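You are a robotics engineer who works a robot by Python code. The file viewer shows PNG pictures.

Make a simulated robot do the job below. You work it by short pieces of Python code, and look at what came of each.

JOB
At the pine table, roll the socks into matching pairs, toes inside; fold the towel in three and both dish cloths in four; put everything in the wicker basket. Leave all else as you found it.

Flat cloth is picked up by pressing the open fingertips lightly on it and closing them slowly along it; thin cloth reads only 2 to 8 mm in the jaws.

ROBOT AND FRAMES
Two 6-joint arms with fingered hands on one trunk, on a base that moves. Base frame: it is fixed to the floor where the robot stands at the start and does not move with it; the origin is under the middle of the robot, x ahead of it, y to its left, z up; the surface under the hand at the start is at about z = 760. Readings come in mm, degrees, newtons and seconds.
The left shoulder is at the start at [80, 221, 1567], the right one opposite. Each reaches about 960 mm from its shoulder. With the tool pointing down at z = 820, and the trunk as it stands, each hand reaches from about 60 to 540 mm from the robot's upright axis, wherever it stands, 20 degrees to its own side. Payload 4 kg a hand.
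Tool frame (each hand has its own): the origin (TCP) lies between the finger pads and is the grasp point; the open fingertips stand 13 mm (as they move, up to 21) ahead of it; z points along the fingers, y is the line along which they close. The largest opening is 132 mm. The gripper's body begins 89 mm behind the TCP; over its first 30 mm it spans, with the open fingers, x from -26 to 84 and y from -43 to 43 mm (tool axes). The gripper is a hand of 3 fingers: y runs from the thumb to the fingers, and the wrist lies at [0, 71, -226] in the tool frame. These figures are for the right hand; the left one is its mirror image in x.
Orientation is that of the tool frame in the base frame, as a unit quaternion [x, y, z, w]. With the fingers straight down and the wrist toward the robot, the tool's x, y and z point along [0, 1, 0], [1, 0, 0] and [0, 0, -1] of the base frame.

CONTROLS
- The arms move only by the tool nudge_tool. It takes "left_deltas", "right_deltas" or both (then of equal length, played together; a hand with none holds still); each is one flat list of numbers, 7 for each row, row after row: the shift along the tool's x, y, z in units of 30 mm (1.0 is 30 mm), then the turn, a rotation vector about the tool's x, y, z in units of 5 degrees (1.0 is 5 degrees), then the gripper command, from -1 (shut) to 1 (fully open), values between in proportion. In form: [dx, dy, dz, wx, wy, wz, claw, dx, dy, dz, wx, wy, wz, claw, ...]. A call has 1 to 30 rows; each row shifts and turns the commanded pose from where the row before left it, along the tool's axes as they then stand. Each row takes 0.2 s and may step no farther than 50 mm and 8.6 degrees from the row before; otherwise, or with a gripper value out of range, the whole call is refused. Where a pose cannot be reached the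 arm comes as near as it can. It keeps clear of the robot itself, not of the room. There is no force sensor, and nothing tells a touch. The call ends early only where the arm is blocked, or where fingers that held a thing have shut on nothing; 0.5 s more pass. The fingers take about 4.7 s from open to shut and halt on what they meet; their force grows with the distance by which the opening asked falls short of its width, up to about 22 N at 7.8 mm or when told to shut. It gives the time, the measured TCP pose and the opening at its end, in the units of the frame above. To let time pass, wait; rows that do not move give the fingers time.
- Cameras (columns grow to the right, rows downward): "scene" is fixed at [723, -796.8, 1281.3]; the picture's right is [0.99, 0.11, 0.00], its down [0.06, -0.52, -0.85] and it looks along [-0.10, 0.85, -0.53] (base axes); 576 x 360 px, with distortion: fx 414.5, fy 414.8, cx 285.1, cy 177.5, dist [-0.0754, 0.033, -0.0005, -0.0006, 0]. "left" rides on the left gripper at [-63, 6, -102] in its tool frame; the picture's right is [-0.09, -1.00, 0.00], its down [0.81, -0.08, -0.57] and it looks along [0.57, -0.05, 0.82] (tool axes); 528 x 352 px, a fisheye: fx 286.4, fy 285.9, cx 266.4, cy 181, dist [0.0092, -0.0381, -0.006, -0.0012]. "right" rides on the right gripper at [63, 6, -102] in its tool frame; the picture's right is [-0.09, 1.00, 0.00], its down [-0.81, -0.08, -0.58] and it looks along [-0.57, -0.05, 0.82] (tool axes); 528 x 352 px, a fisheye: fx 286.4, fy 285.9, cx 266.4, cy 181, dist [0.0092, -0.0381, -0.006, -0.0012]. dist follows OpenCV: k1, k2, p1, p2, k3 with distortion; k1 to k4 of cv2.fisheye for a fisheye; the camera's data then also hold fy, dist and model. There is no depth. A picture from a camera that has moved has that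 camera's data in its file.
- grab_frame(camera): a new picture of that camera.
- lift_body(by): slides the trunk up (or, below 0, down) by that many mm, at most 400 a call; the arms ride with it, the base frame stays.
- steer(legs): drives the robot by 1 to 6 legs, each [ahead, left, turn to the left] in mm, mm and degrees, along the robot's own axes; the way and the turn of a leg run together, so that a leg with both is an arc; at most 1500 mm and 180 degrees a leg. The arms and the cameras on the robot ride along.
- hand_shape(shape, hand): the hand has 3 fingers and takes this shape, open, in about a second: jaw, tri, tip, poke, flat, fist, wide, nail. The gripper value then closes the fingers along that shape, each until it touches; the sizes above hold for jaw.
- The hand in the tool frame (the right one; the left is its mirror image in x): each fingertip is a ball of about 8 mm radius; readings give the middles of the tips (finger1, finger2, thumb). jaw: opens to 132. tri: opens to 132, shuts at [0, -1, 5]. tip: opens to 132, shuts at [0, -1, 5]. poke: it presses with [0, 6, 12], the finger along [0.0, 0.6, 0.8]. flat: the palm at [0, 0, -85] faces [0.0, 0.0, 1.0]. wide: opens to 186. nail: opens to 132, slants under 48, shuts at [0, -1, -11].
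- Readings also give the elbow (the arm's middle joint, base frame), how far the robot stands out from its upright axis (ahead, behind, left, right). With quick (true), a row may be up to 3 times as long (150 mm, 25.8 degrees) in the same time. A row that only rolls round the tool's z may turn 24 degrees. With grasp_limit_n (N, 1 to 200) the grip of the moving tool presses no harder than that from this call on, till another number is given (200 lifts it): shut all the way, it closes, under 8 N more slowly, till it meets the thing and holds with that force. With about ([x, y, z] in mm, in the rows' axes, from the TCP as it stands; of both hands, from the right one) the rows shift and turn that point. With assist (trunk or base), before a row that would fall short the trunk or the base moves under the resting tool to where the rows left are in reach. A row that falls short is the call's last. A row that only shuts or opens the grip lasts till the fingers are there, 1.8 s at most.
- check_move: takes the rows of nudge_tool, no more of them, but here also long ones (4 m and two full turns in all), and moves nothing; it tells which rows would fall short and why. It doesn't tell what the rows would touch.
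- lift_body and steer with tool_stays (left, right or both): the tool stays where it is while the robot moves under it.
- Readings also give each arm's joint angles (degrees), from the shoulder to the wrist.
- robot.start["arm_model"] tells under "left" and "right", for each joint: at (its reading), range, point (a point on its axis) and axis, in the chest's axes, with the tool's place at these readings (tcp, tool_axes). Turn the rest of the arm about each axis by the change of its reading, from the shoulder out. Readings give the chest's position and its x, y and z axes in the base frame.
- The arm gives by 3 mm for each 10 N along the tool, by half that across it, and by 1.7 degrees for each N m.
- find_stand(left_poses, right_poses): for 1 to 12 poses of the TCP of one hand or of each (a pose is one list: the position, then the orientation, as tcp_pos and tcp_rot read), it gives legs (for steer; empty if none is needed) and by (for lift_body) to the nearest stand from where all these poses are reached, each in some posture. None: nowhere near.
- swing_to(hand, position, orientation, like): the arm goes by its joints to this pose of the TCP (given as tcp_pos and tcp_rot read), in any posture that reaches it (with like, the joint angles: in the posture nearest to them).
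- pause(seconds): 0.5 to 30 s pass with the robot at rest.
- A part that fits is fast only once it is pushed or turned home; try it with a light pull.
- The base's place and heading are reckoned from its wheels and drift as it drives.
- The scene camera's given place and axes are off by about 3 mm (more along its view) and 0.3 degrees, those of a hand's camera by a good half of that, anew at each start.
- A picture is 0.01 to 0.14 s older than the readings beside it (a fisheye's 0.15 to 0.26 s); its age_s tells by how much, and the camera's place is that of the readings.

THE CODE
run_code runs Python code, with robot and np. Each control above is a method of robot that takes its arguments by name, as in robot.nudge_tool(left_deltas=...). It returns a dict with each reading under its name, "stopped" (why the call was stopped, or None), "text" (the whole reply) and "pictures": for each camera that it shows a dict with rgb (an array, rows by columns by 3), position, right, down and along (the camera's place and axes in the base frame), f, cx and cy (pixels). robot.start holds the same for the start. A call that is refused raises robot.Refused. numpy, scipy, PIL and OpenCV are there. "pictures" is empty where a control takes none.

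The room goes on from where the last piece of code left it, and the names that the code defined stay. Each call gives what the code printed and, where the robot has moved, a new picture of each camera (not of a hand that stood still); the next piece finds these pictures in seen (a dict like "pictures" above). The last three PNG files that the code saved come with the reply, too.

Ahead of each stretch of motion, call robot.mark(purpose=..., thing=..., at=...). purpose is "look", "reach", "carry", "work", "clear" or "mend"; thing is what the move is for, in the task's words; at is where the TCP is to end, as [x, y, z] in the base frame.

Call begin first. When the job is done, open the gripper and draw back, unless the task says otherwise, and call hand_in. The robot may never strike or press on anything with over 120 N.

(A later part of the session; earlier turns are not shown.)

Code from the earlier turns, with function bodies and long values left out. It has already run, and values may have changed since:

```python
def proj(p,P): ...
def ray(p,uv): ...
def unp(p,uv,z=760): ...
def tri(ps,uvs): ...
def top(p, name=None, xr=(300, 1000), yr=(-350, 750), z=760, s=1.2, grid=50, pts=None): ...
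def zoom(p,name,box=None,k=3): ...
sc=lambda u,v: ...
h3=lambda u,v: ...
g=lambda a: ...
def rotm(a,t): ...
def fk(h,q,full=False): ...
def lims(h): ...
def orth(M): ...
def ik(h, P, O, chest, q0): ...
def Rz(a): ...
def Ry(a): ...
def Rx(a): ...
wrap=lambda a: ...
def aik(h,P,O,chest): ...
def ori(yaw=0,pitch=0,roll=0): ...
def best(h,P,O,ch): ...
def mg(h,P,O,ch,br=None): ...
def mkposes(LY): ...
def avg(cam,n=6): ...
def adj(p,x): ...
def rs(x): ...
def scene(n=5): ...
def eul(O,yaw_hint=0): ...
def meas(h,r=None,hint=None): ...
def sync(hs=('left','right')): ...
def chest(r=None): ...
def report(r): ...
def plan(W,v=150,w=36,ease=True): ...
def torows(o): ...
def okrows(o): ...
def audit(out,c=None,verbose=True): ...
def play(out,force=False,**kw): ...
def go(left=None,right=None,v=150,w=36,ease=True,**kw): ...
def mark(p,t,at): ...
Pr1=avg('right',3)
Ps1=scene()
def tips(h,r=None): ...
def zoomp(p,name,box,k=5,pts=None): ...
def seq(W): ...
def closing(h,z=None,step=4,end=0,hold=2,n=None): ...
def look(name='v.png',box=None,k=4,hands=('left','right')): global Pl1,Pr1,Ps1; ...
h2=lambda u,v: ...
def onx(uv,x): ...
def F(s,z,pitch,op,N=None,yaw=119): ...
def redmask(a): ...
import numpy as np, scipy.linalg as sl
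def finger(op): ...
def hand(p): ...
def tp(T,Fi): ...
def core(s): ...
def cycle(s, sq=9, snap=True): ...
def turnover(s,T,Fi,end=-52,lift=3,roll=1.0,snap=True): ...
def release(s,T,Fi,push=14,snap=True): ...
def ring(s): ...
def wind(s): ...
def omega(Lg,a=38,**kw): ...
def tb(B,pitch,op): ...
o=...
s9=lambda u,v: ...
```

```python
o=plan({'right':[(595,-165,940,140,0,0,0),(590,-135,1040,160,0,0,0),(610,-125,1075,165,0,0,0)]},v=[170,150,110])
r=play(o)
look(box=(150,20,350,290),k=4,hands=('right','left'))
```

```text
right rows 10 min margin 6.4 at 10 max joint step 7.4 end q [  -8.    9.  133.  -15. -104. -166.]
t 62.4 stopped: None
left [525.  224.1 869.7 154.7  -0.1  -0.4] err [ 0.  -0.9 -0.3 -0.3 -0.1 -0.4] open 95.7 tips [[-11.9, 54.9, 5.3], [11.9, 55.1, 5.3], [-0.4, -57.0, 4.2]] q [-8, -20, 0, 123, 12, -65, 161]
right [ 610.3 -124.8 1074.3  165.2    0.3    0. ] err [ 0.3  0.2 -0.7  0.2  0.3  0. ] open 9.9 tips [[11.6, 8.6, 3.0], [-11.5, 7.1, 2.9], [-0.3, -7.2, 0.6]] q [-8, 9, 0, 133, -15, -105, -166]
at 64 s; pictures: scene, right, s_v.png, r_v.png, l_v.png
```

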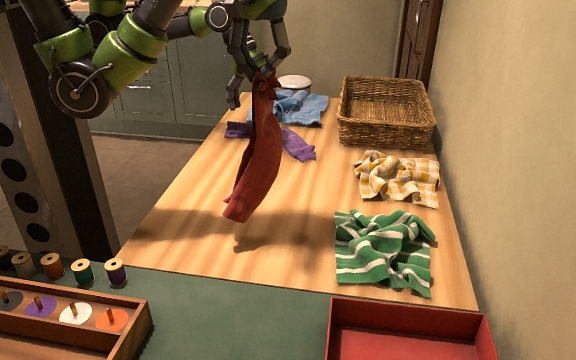

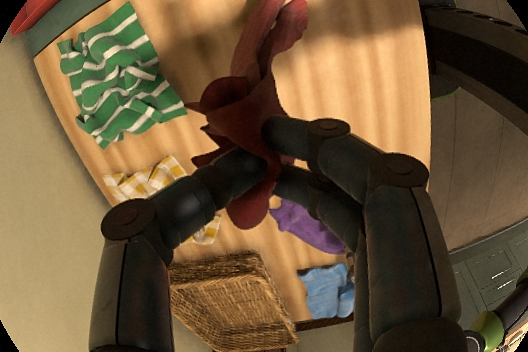

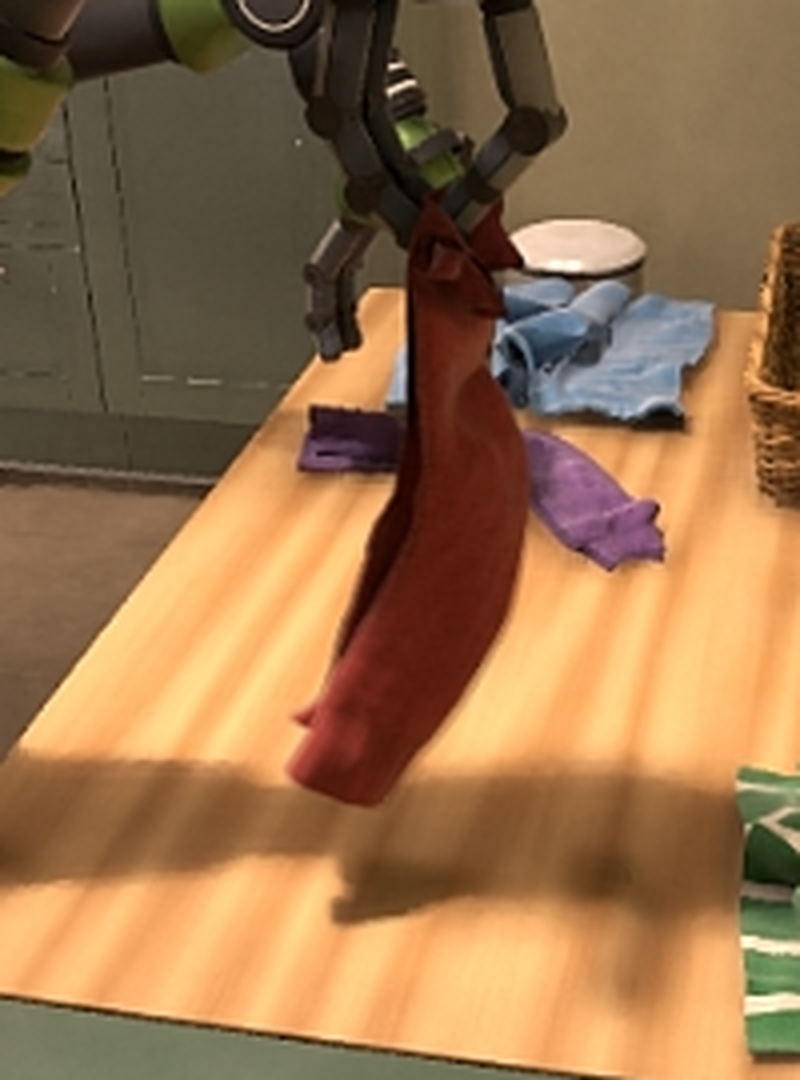

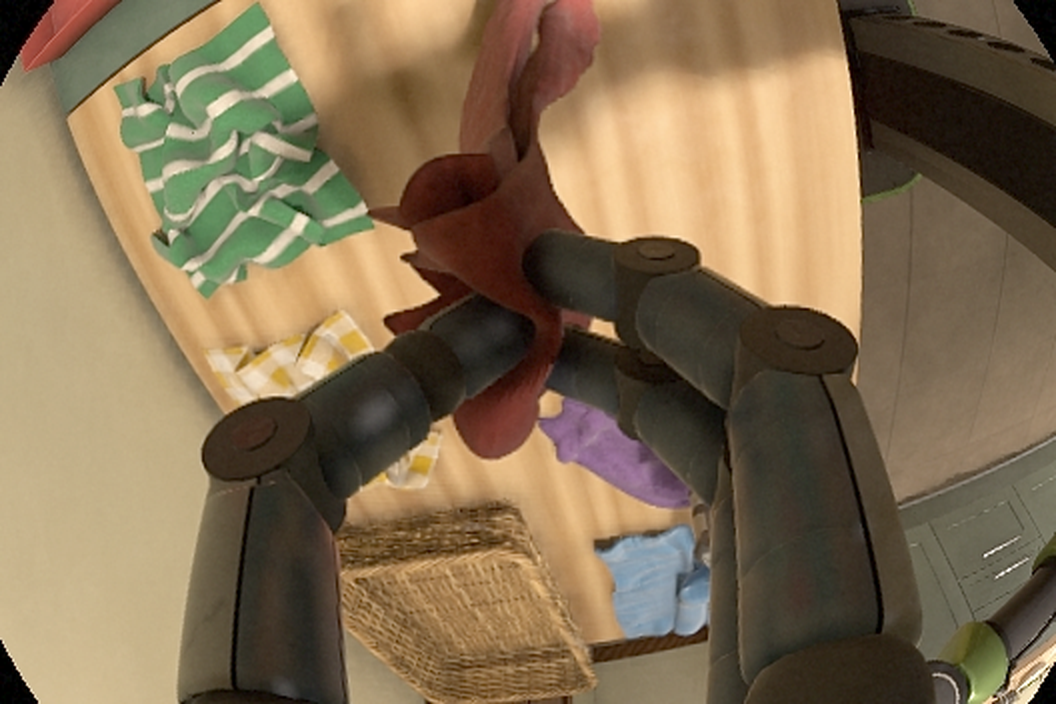

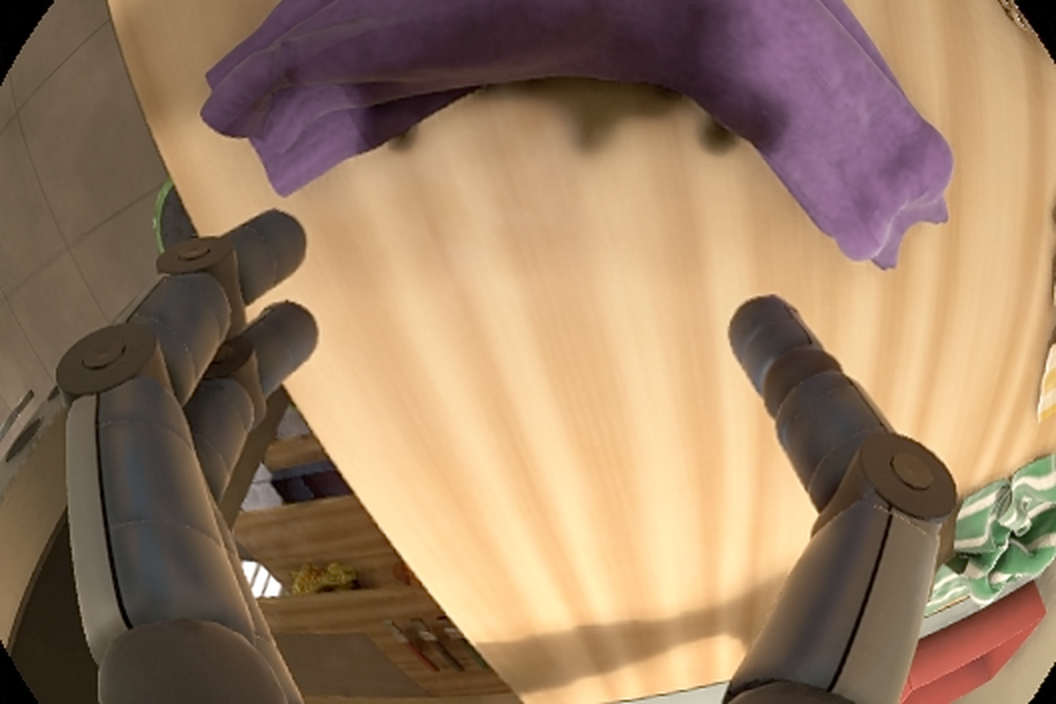

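```python
s4=lambda u,v:np.array([150+(u+.5)/4-.5,20+(v+.5)/4-.5])
d=ray(Ps1,s4(340,795))[0];o=Ps1['position']
for z in(780,800,820,840):X=o+d*(z-o[2])/d[2];print(X,proj(Pr1,X)*2)
r=go(right=[(690,-165,1065,162,0,0,0),(672,-160,1030,162,0,0,0),(600,-120,990,163,0,0,0),(530,-80,925,164,0,0,0)],v=[130,90,130,130])
look(box=(150,60,350,290),k=4,hands=('left',))
```

```text
[ 552.7 -146.7  780. ] [599.9  46.2]
[ 559.5 -172.6  800. ] [579.9  14.5]
[ 566.3 -198.4  820. ] [556.9 -20.3]
[ 573.1 -224.3  840. ] [530.6 -58. ]
right rows 15 min margin 5.5 at 3 max joint step 5.5 end q [ -20.  -15.  129.  -23.  -81. -147.]
t 68.0 stopped: None
left [525.1 224.1 869.6 154.7  -0.1  -0.2] err [ 0.1 -0.9 -0.4 -0.3 -0.1 -0.2] open 95.7 tips [[-11.9, 54.9, 5.3], [11.9, 55.1, 5.3], [-0.4, -57.0, 4.2]] q [-8, -19, 0, 123, 12, -66, 161]
right [529.6 -80.2 924.  164.    0.2   0.1] err [-0.4 -0.2 -1.  -0.   0.2  0.1] open 7.3 tips [[11.6, 7.4, 3.8], [-11.6, 7.9, 4.9], [-0.3, -7.2, 0.6]] q [-20, -15, 0, 129, -23, -81, -147]
at 68 s; pictures: scene, right, s_v.png, l_v.png
```

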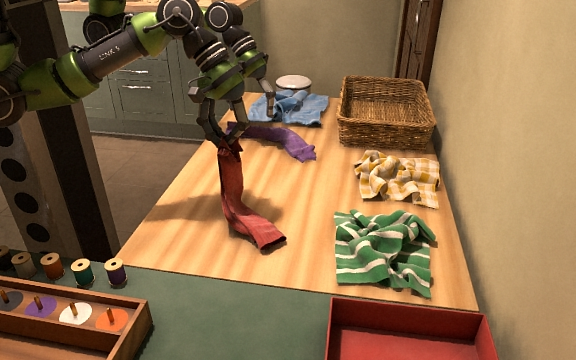

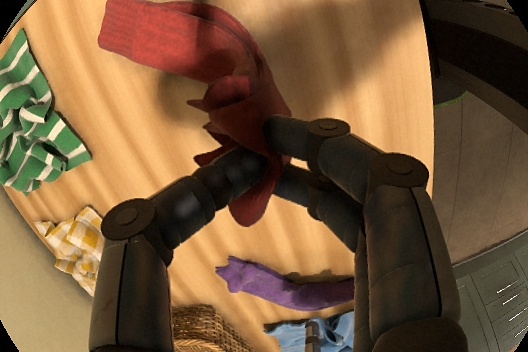

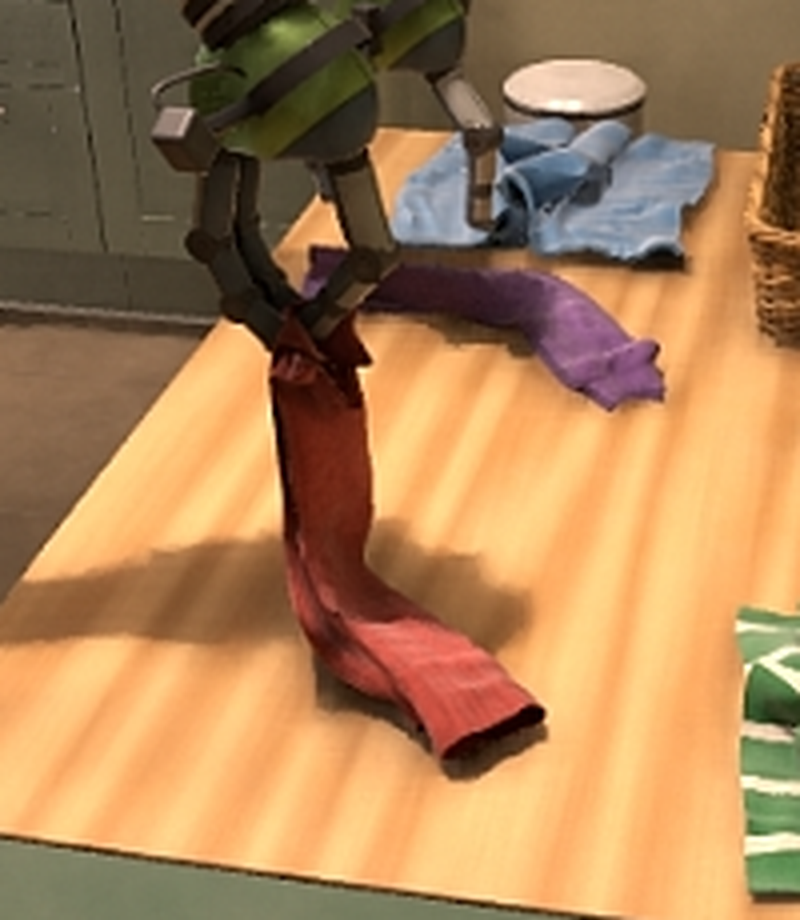

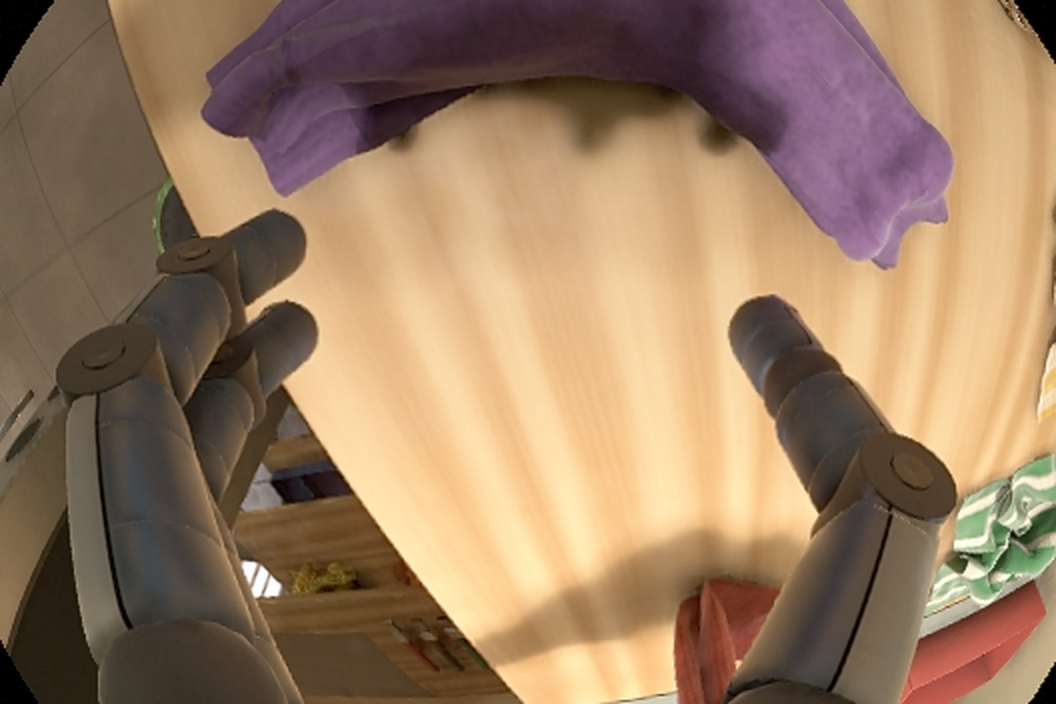

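```python
r=go(right=[(478,-62,872,165,0,0,0),(440,-52,812,165,0,0,0)],v=120)
look(box=(150,130,310,270),k=7,hands=('left','right'))
```

```text
right rows 8 min margin 18.4 at 0 max joint step 4.0 end q [ -36.  -28.  119.  -33.  -67. -122.]
t 71.0 stopped: None
left [524.8 224.  869.7 154.7  -0.1  -0.4] err [-0.2 -1.  -0.3 -0.3 -0.1 -0.4] open 95.7 tips [[-11.9, 54.9, 5.3], [11.9, 55.1, 5.3], [-0.4, -57.0, 4.2]] q [-8, -19, 0, 123, 12, -66, 161]
right [440.1 -51.2 811.3 165.    0.3   0. ] err [ 0.1  0.8 -0.7  0.   0.3  0. ] open 7.3 tips [[11.6, 7.4, 3.8], [-11.6, 7.9, 4.9], [-0.3, -7.2, 0.6]] q [-37, -28, 0, 119, -33, -68, -122]
at 71 s; pictures: scene, right, s_v.png, l_v.png, r_v.png
```

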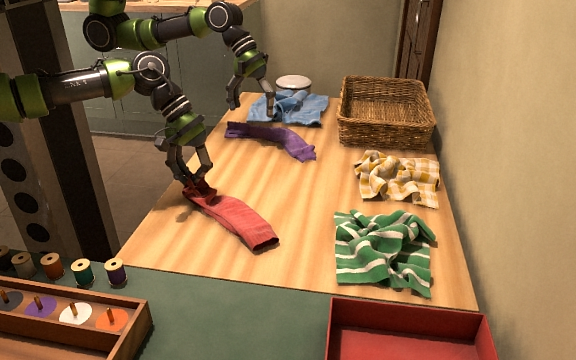

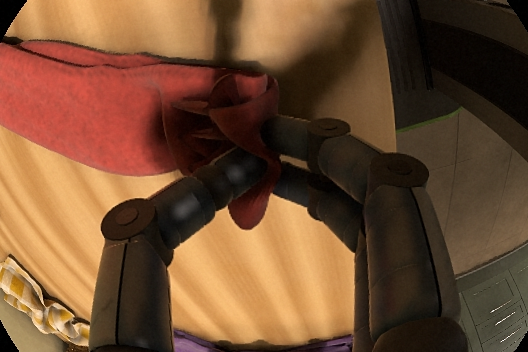

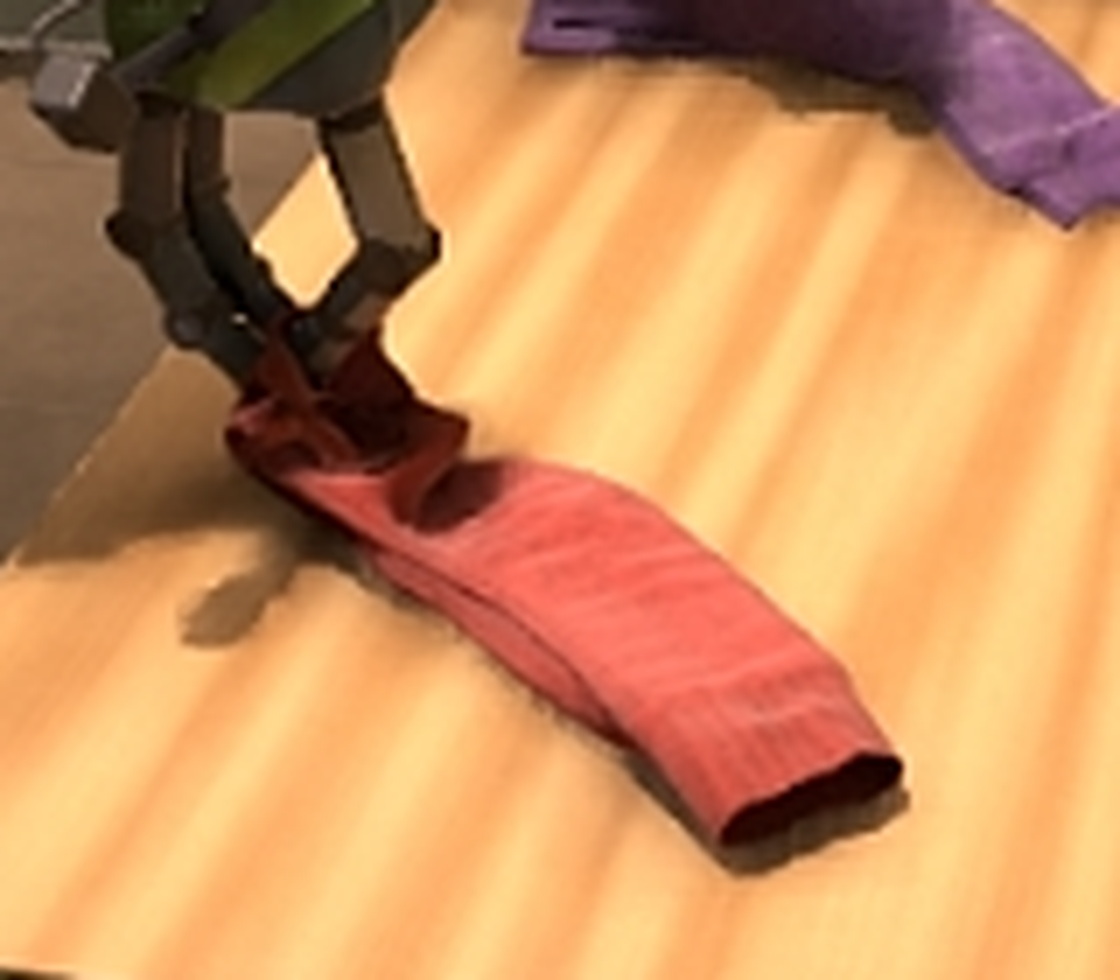

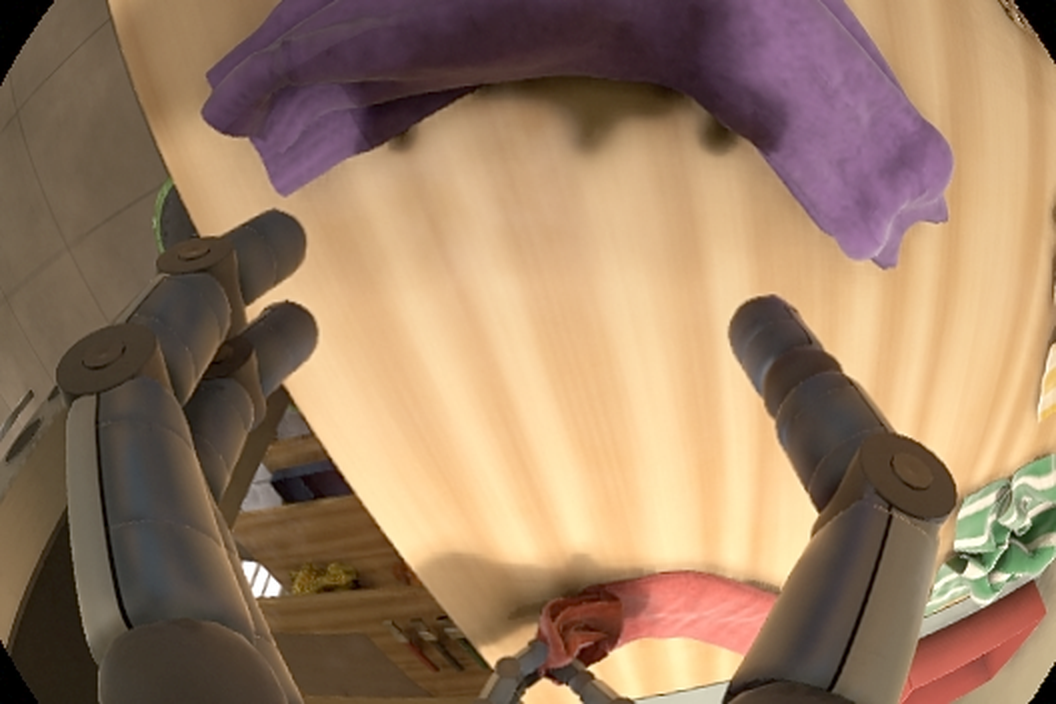

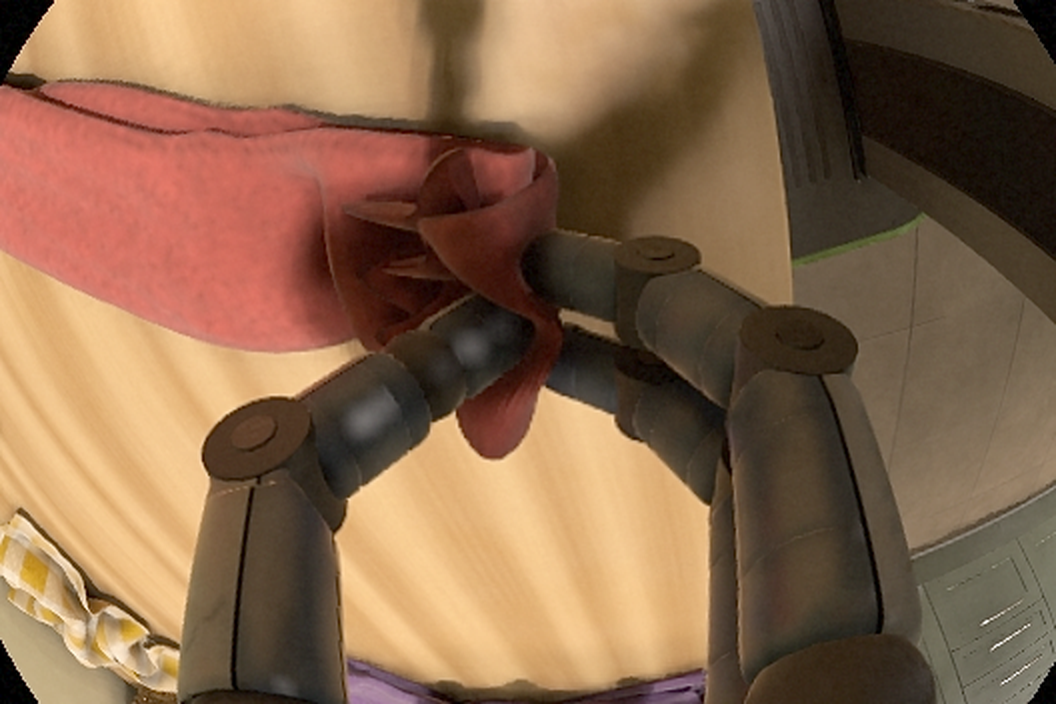

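```python
def bright(p,g=.55):
    q=dict(p);q['rgb']=(255*(p['rgb']/255.)**g).astype(np.uint8);return q
Pl1=avg('left',10);Pr1=avg('right',8);Ps1=scene(12)
a=zoomp(bright(Pl1,.8),'a.png',(240,272,360,352),9);a.rotate(180).save('a.png')
zoomp(bright(Pr1),'b.png',(130,50,310,240),5.5)
zoomp(bright(Ps1),'c.png',(172,165,242,220),14)
```

```text
at 71 s; pictures: a.png, b.png, c.png
```

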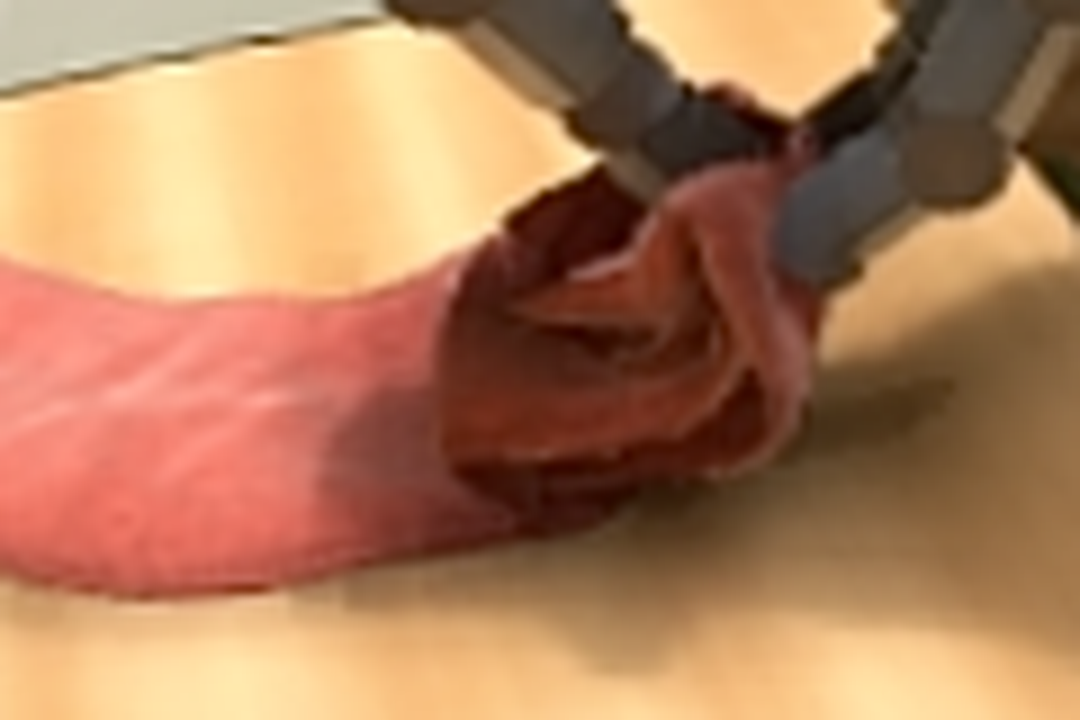

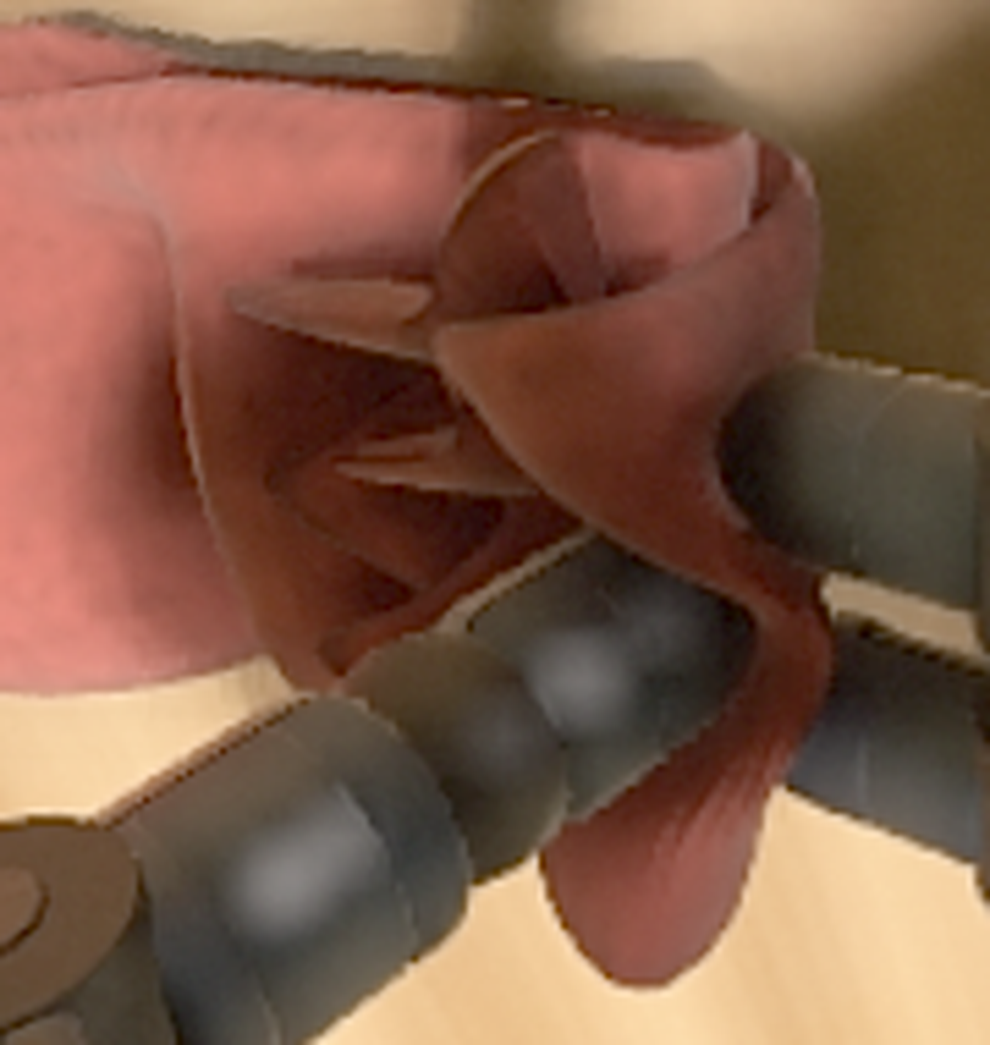

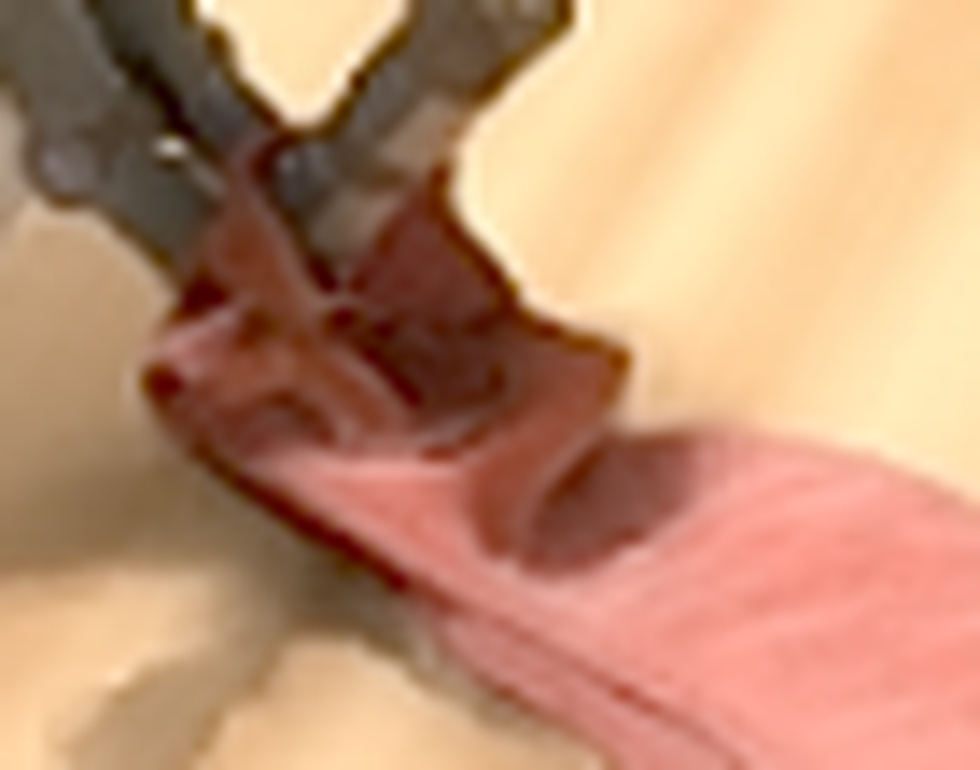

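```python
G0=np.array([440.,-52.]);YW=163
def G(s,z,pitch,op,lat=0,yaw=None):
    a=np.radians(YW+180);p=G0+s*np.array([np.cos(a),np.sin(a)])+lat*np.array([-np.sin(a),np.cos(a)])
    return (p[0],p[1],z,YW if yaw is None else yaw,pitch,0,op)
mark('work','red socks',G(48,793,52,0))
r=go(right=[G(8,814,32,0),G(22,812,58,0),G(50,794,52,0)],v=60)
def look2(bs=(160,150,290,260),bl=(200,250,400,352),hand=True):
    global Pl1,Pr1,Ps1
    Pl1=avg('left',6);Pr1=avg('right',3);Ps1=scene(8)
    a=zoomp(bright(Pl1,.8),'a.png',bl,900/(bl[2]-bl[0]));a.rotate(180).save('a.png')
    if hand: zoomp(bright(Pr1,.65),'b.png',(60,0,460,280),2.2)
    zoomp(bright(Ps1,.75),'c.png',bs,900/(bs[2]-bs[0]))
look2()
```

```text
right rows 13 min margin 11.8 at 9 max joint step 7.7 end q [  -7.    5.   81.    5.  -97. -156.]
t 74.1 stopped: None
left [524.9 224.2 869.6 154.7  -0.1  -0.2] err [-0.1 -0.8 -0.4 -0.3 -0.1 -0.2] open 95.7 tips [[-11.9, 54.9, 5.3], [11.9, 55.1, 5.3], [-0.4, -57.0, 4.2]] q [-8, -19, 0, 123, 12, -65, 161]
right [488.1 -65.5 793.4 162.9  52.3  -0.1] err [ 0.3  1.1 -0.6 -0.1  0.3 -0.1] open 6.5 tips [[11.6, 7.4, 3.8], [-11.6, 7.9, 4.9], [-0.5, -5.6, 1.1]] q [-7, 5, 0, 82, 5, -98, -156]
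at 75 s; pictures: scene, right, a.png, b.png, c.png
```

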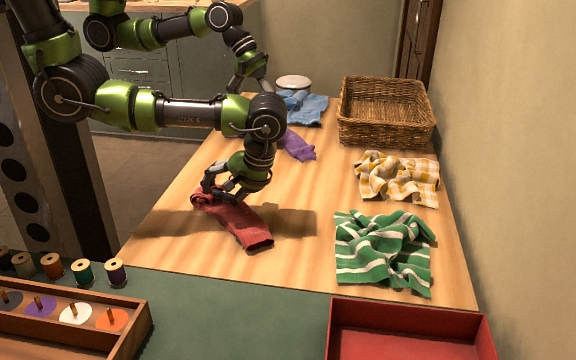

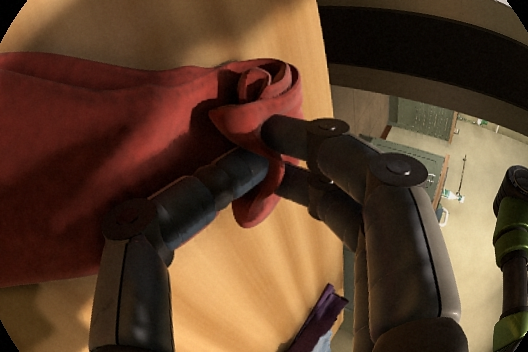

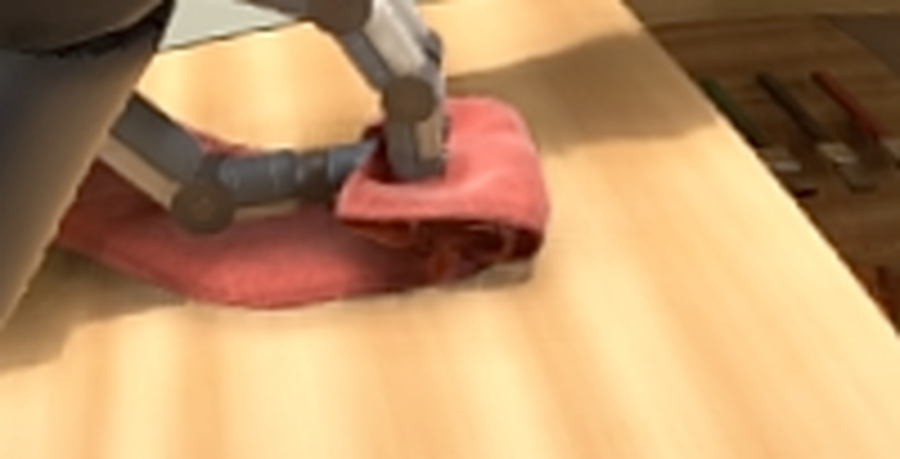

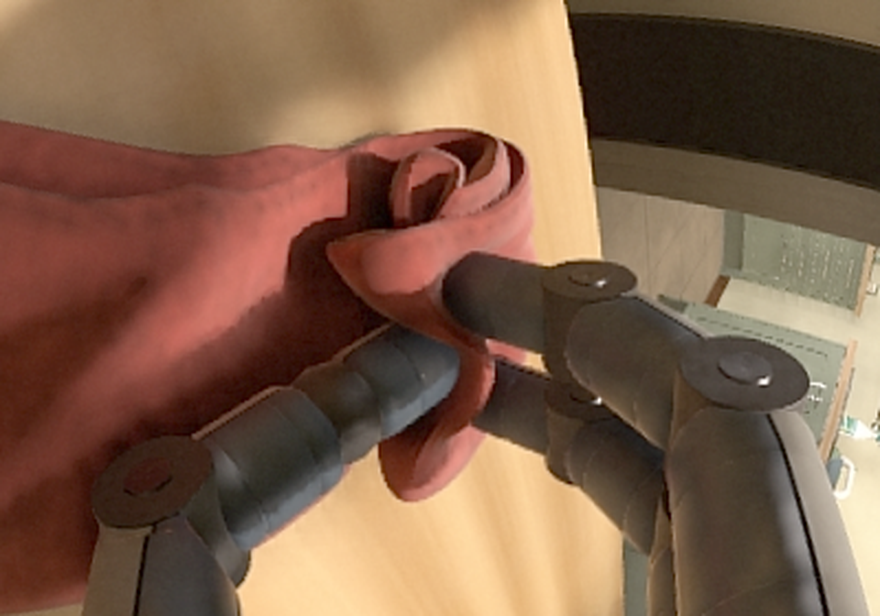

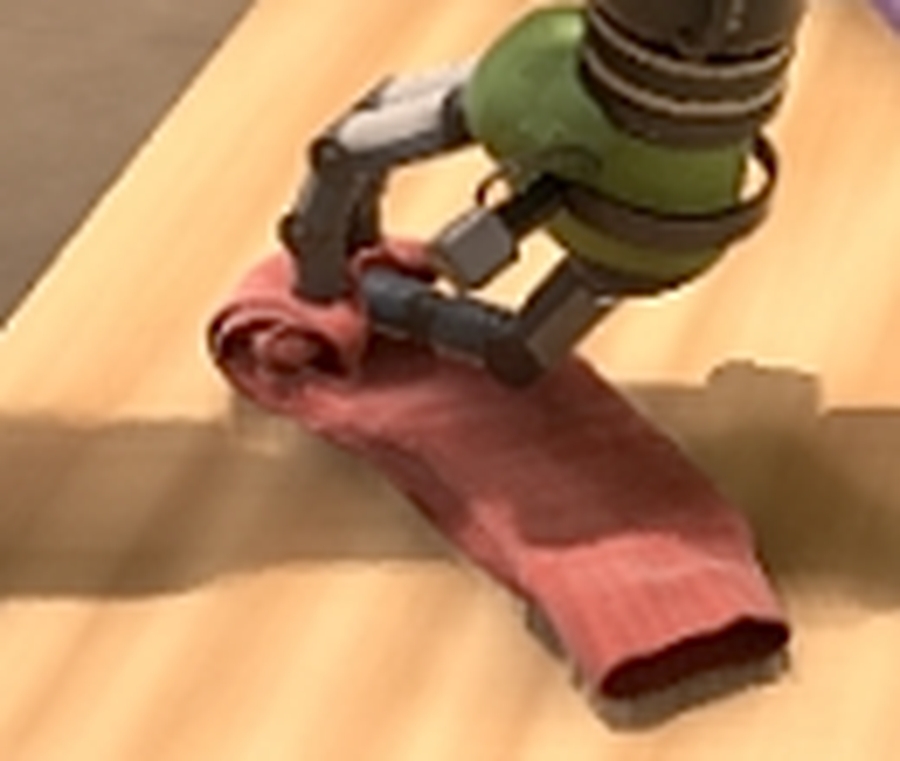

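```python
def FB(s,z,p,op,lat=0,yaw=None):
    a=np.radians(p);y=op/2+8
    return G(s+y*np.cos(a)+4.8*np.sin(a),z-y*np.sin(a)+4.8*np.cos(a),p,op,lat,yaw)
r=go(right=[FB(39,792,38,0),FB(37,788,24,0),FB(37,788,14,22),FB(37,789,0,36),FB(39,791,-25,32),FB(43,794,-50,22)],v=60)
look2()
top(Ps1,'b.png',xr=(380,700),yr=(-260,60),z=768,s=2.5)
```

```text
right rows 19 min margin 16.0 at 0 max joint step 11.7 end q [-64. -27.  95. -93. -82. -68.]
t 79.0 stopped: None
left [524.7 224.  869.7 154.7  -0.1  -0.4] err [-0.3 -1.  -0.3 -0.3 -0.1 -0.4] open 95.7 tips [[-11.9, 54.9, 5.3], [11.9, 55.1, 5.3], [-0.4, -57.0, 4.2]] q [-8, -19, 0, 123, 12, -66, 161]
right [489.7 -65.8 811.6 163.2 -50.2  -0.1] err [ 0.4  1.3 -0.   0.2 -0.2 -0.1] open 21.3 tips [[11.4, 19.2, 4.8], [-11.7, 18.3, 5.1], [0.6, -17.4, 4.7]] q [-65, -27, 0, 95, -93, -83, -68]
at 79 s; pictures: scene, right, a.png, c.png, b.png
```

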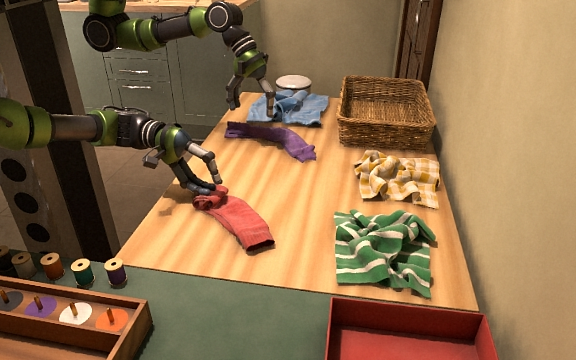

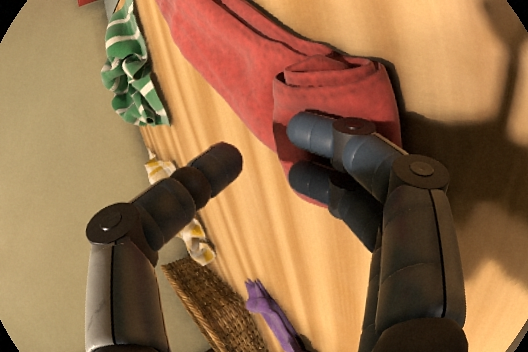

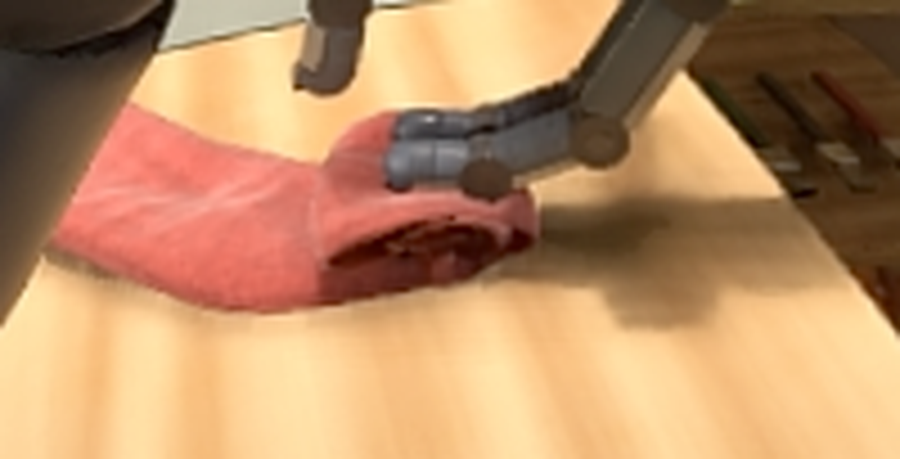

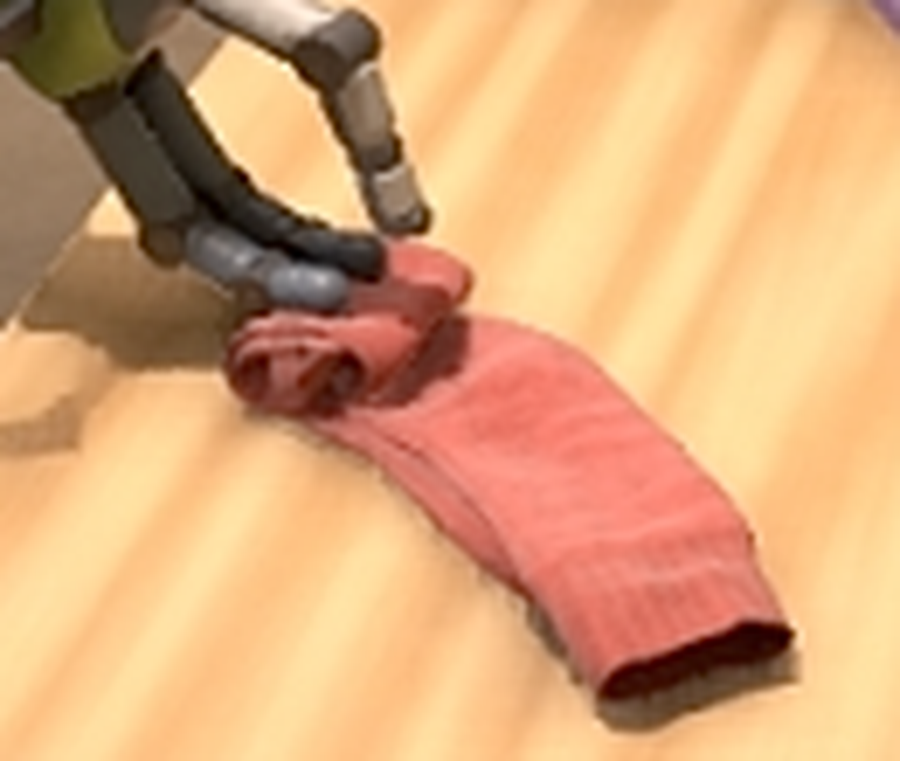

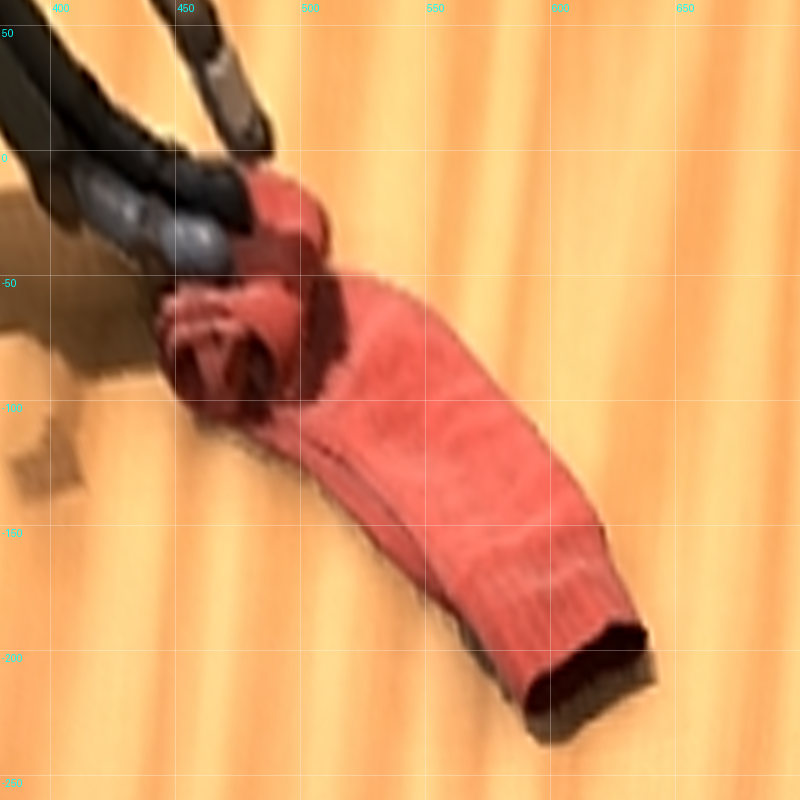

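```python
def PF(tip,z,dirn,p,op):
    "pose from the two fingers' tip middle; dirn = rolling direction"
    a=np.radians(p);y=op/2+8;d=np.array([np.cos(np.radians(dirn)),np.sin(np.radians(dirn))])
    q=np.array(tip,float)+d*(y*np.cos(a)+4.8*np.sin(a))
    return (q[0],q[1],z-y*np.sin(a)+4.8*np.cos(a),dirn+180,p,0,op)
def PALM(c,a,z,dirn,p=-51,op=22):
    d=np.array([np.cos(np.radians(dirn)),np.sin(np.radians(dirn))]);return PF(np.array(c)+a*d,z,dirn,p,op)
r=go(right=[PALM((492,-71),18,797,-22),PALM((505.5,-78),35,798,-30)],v=60)
look2(bs=(170,160,300,270),bl=(220,250,420,352))
```

```text
right rows 7 min margin 33.3 at 0 max joint step 2.8 end q [-48. -20.  90. -95. -80. -70.]
t 81.3 stopped: None
left [524.8 224.1 869.7 154.7  -0.1  -0.4] err [-0.2 -0.9 -0.3 -0.3 -0.1 -0.4] open 95.7 tips [[-11.9, 54.9, 5.3], [11.9, 55.1, 5.3], [-0.4, -57.0, 4.2]] q [-8, -19, 0, 123, 12, -66, 161]
right [543.6 -98.6 815.2 150.  -50.8  -0.1] err [ 0.7  1.  -0.6  0.   0.2 -0.1] open 20.8 tips [[11.9, 19.1, 5.9], [-11.2, 18.7, 4.7], [0.2, -20.1, 4.1]] q [-49, -20, 0, 91, -94, -80, -70]
at 81 s; pictures: scene, right, a.png, b.png, c.png
```

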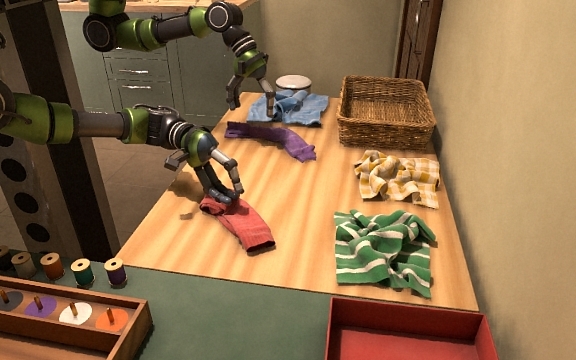

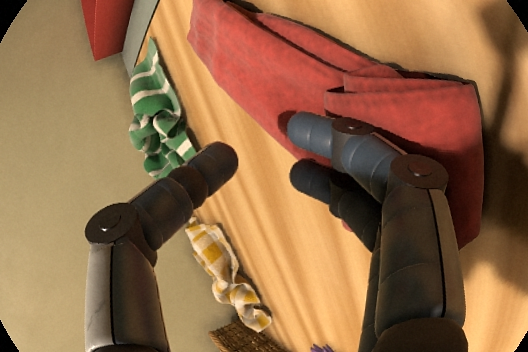

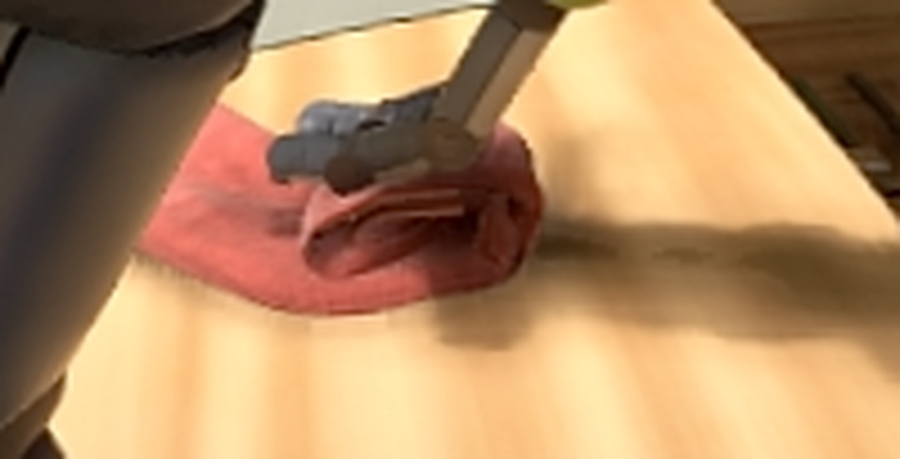

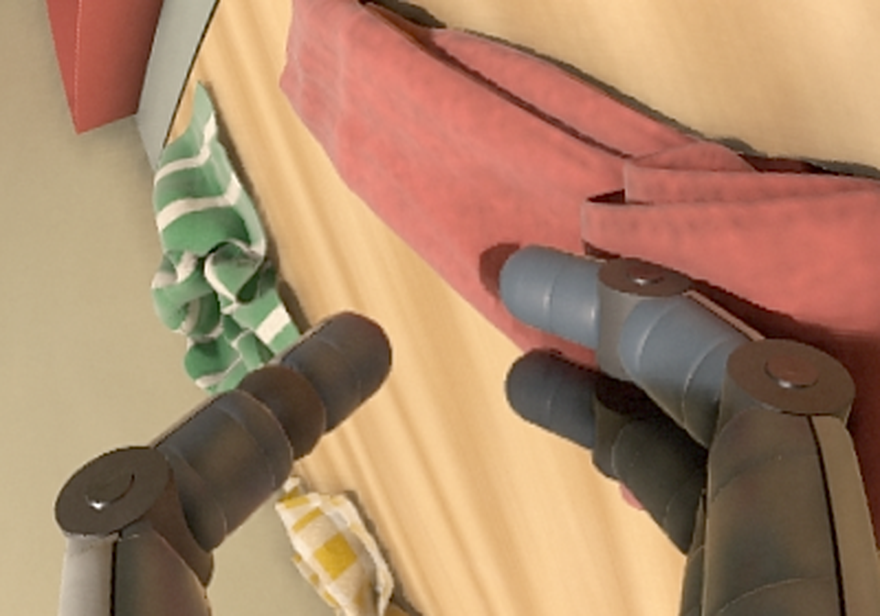

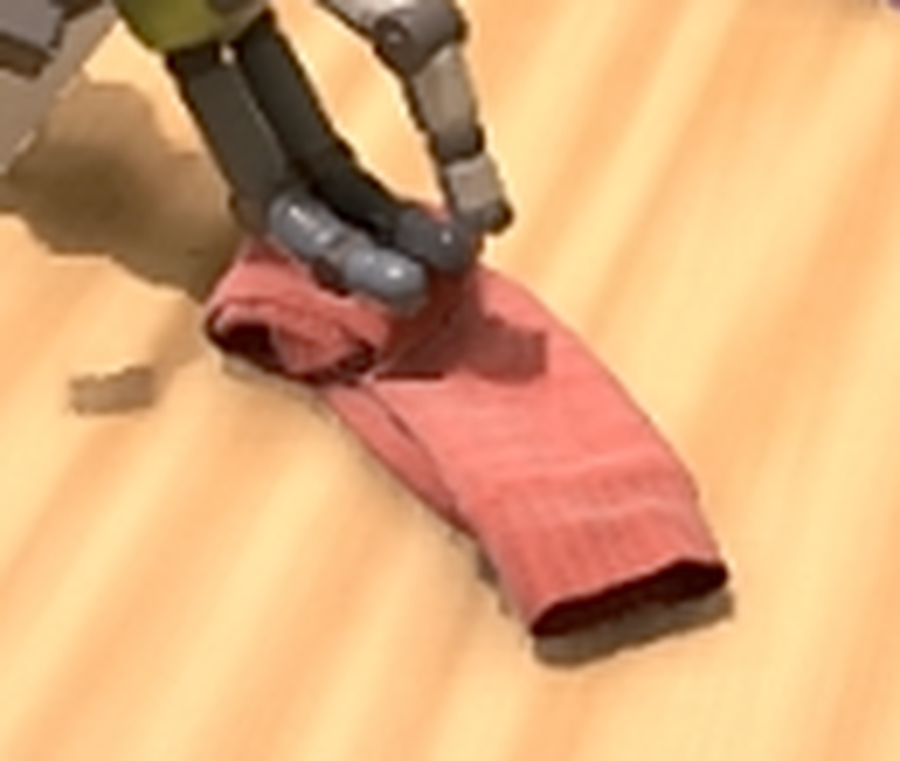

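```python
r=go(right=[PALM((513,-84),49,799,-37,p=-53),PALM((522,-92),62,801,-43,p=-55)],v=60)
look2(bs=(170,160,300,270),bl=(220,250,420,352))
top(Ps1,'b.png',xr=(420,680),yr=(-250,10),z=775,s=3)
```

```text
right rows 6 min margin 29.6 at 6 max joint step 1.7 end q [-40. -13.  83. -97. -85. -69.]
t 83.0 stopped: None
left [524.9 224.1 869.6 154.7  -0.1  -0.2] err [-0.1 -0.9 -0.4 -0.3 -0.1 -0.2] open 95.7 tips [[-11.9, 54.9, 5.3], [11.9, 55.1, 5.3], [-0.4, -57.0, 4.2]] q [-8, -19, 0, 123, 12, -66, 161]
right [ 572.8 -138.3  818.4  137.1  -54.8    0.1] err [ 0.4  0.7 -0.9  0.1  0.2  0.1] open 20.8 tips [[11.9, 19.1, 5.9], [-11.2, 18.7, 4.7], [0.2, -20.1, 4.1]] q [-40, -13, 0, 83, -97, -86, -70]
at 83 s; pictures: scene, right, a.png, c.png, b.png
```

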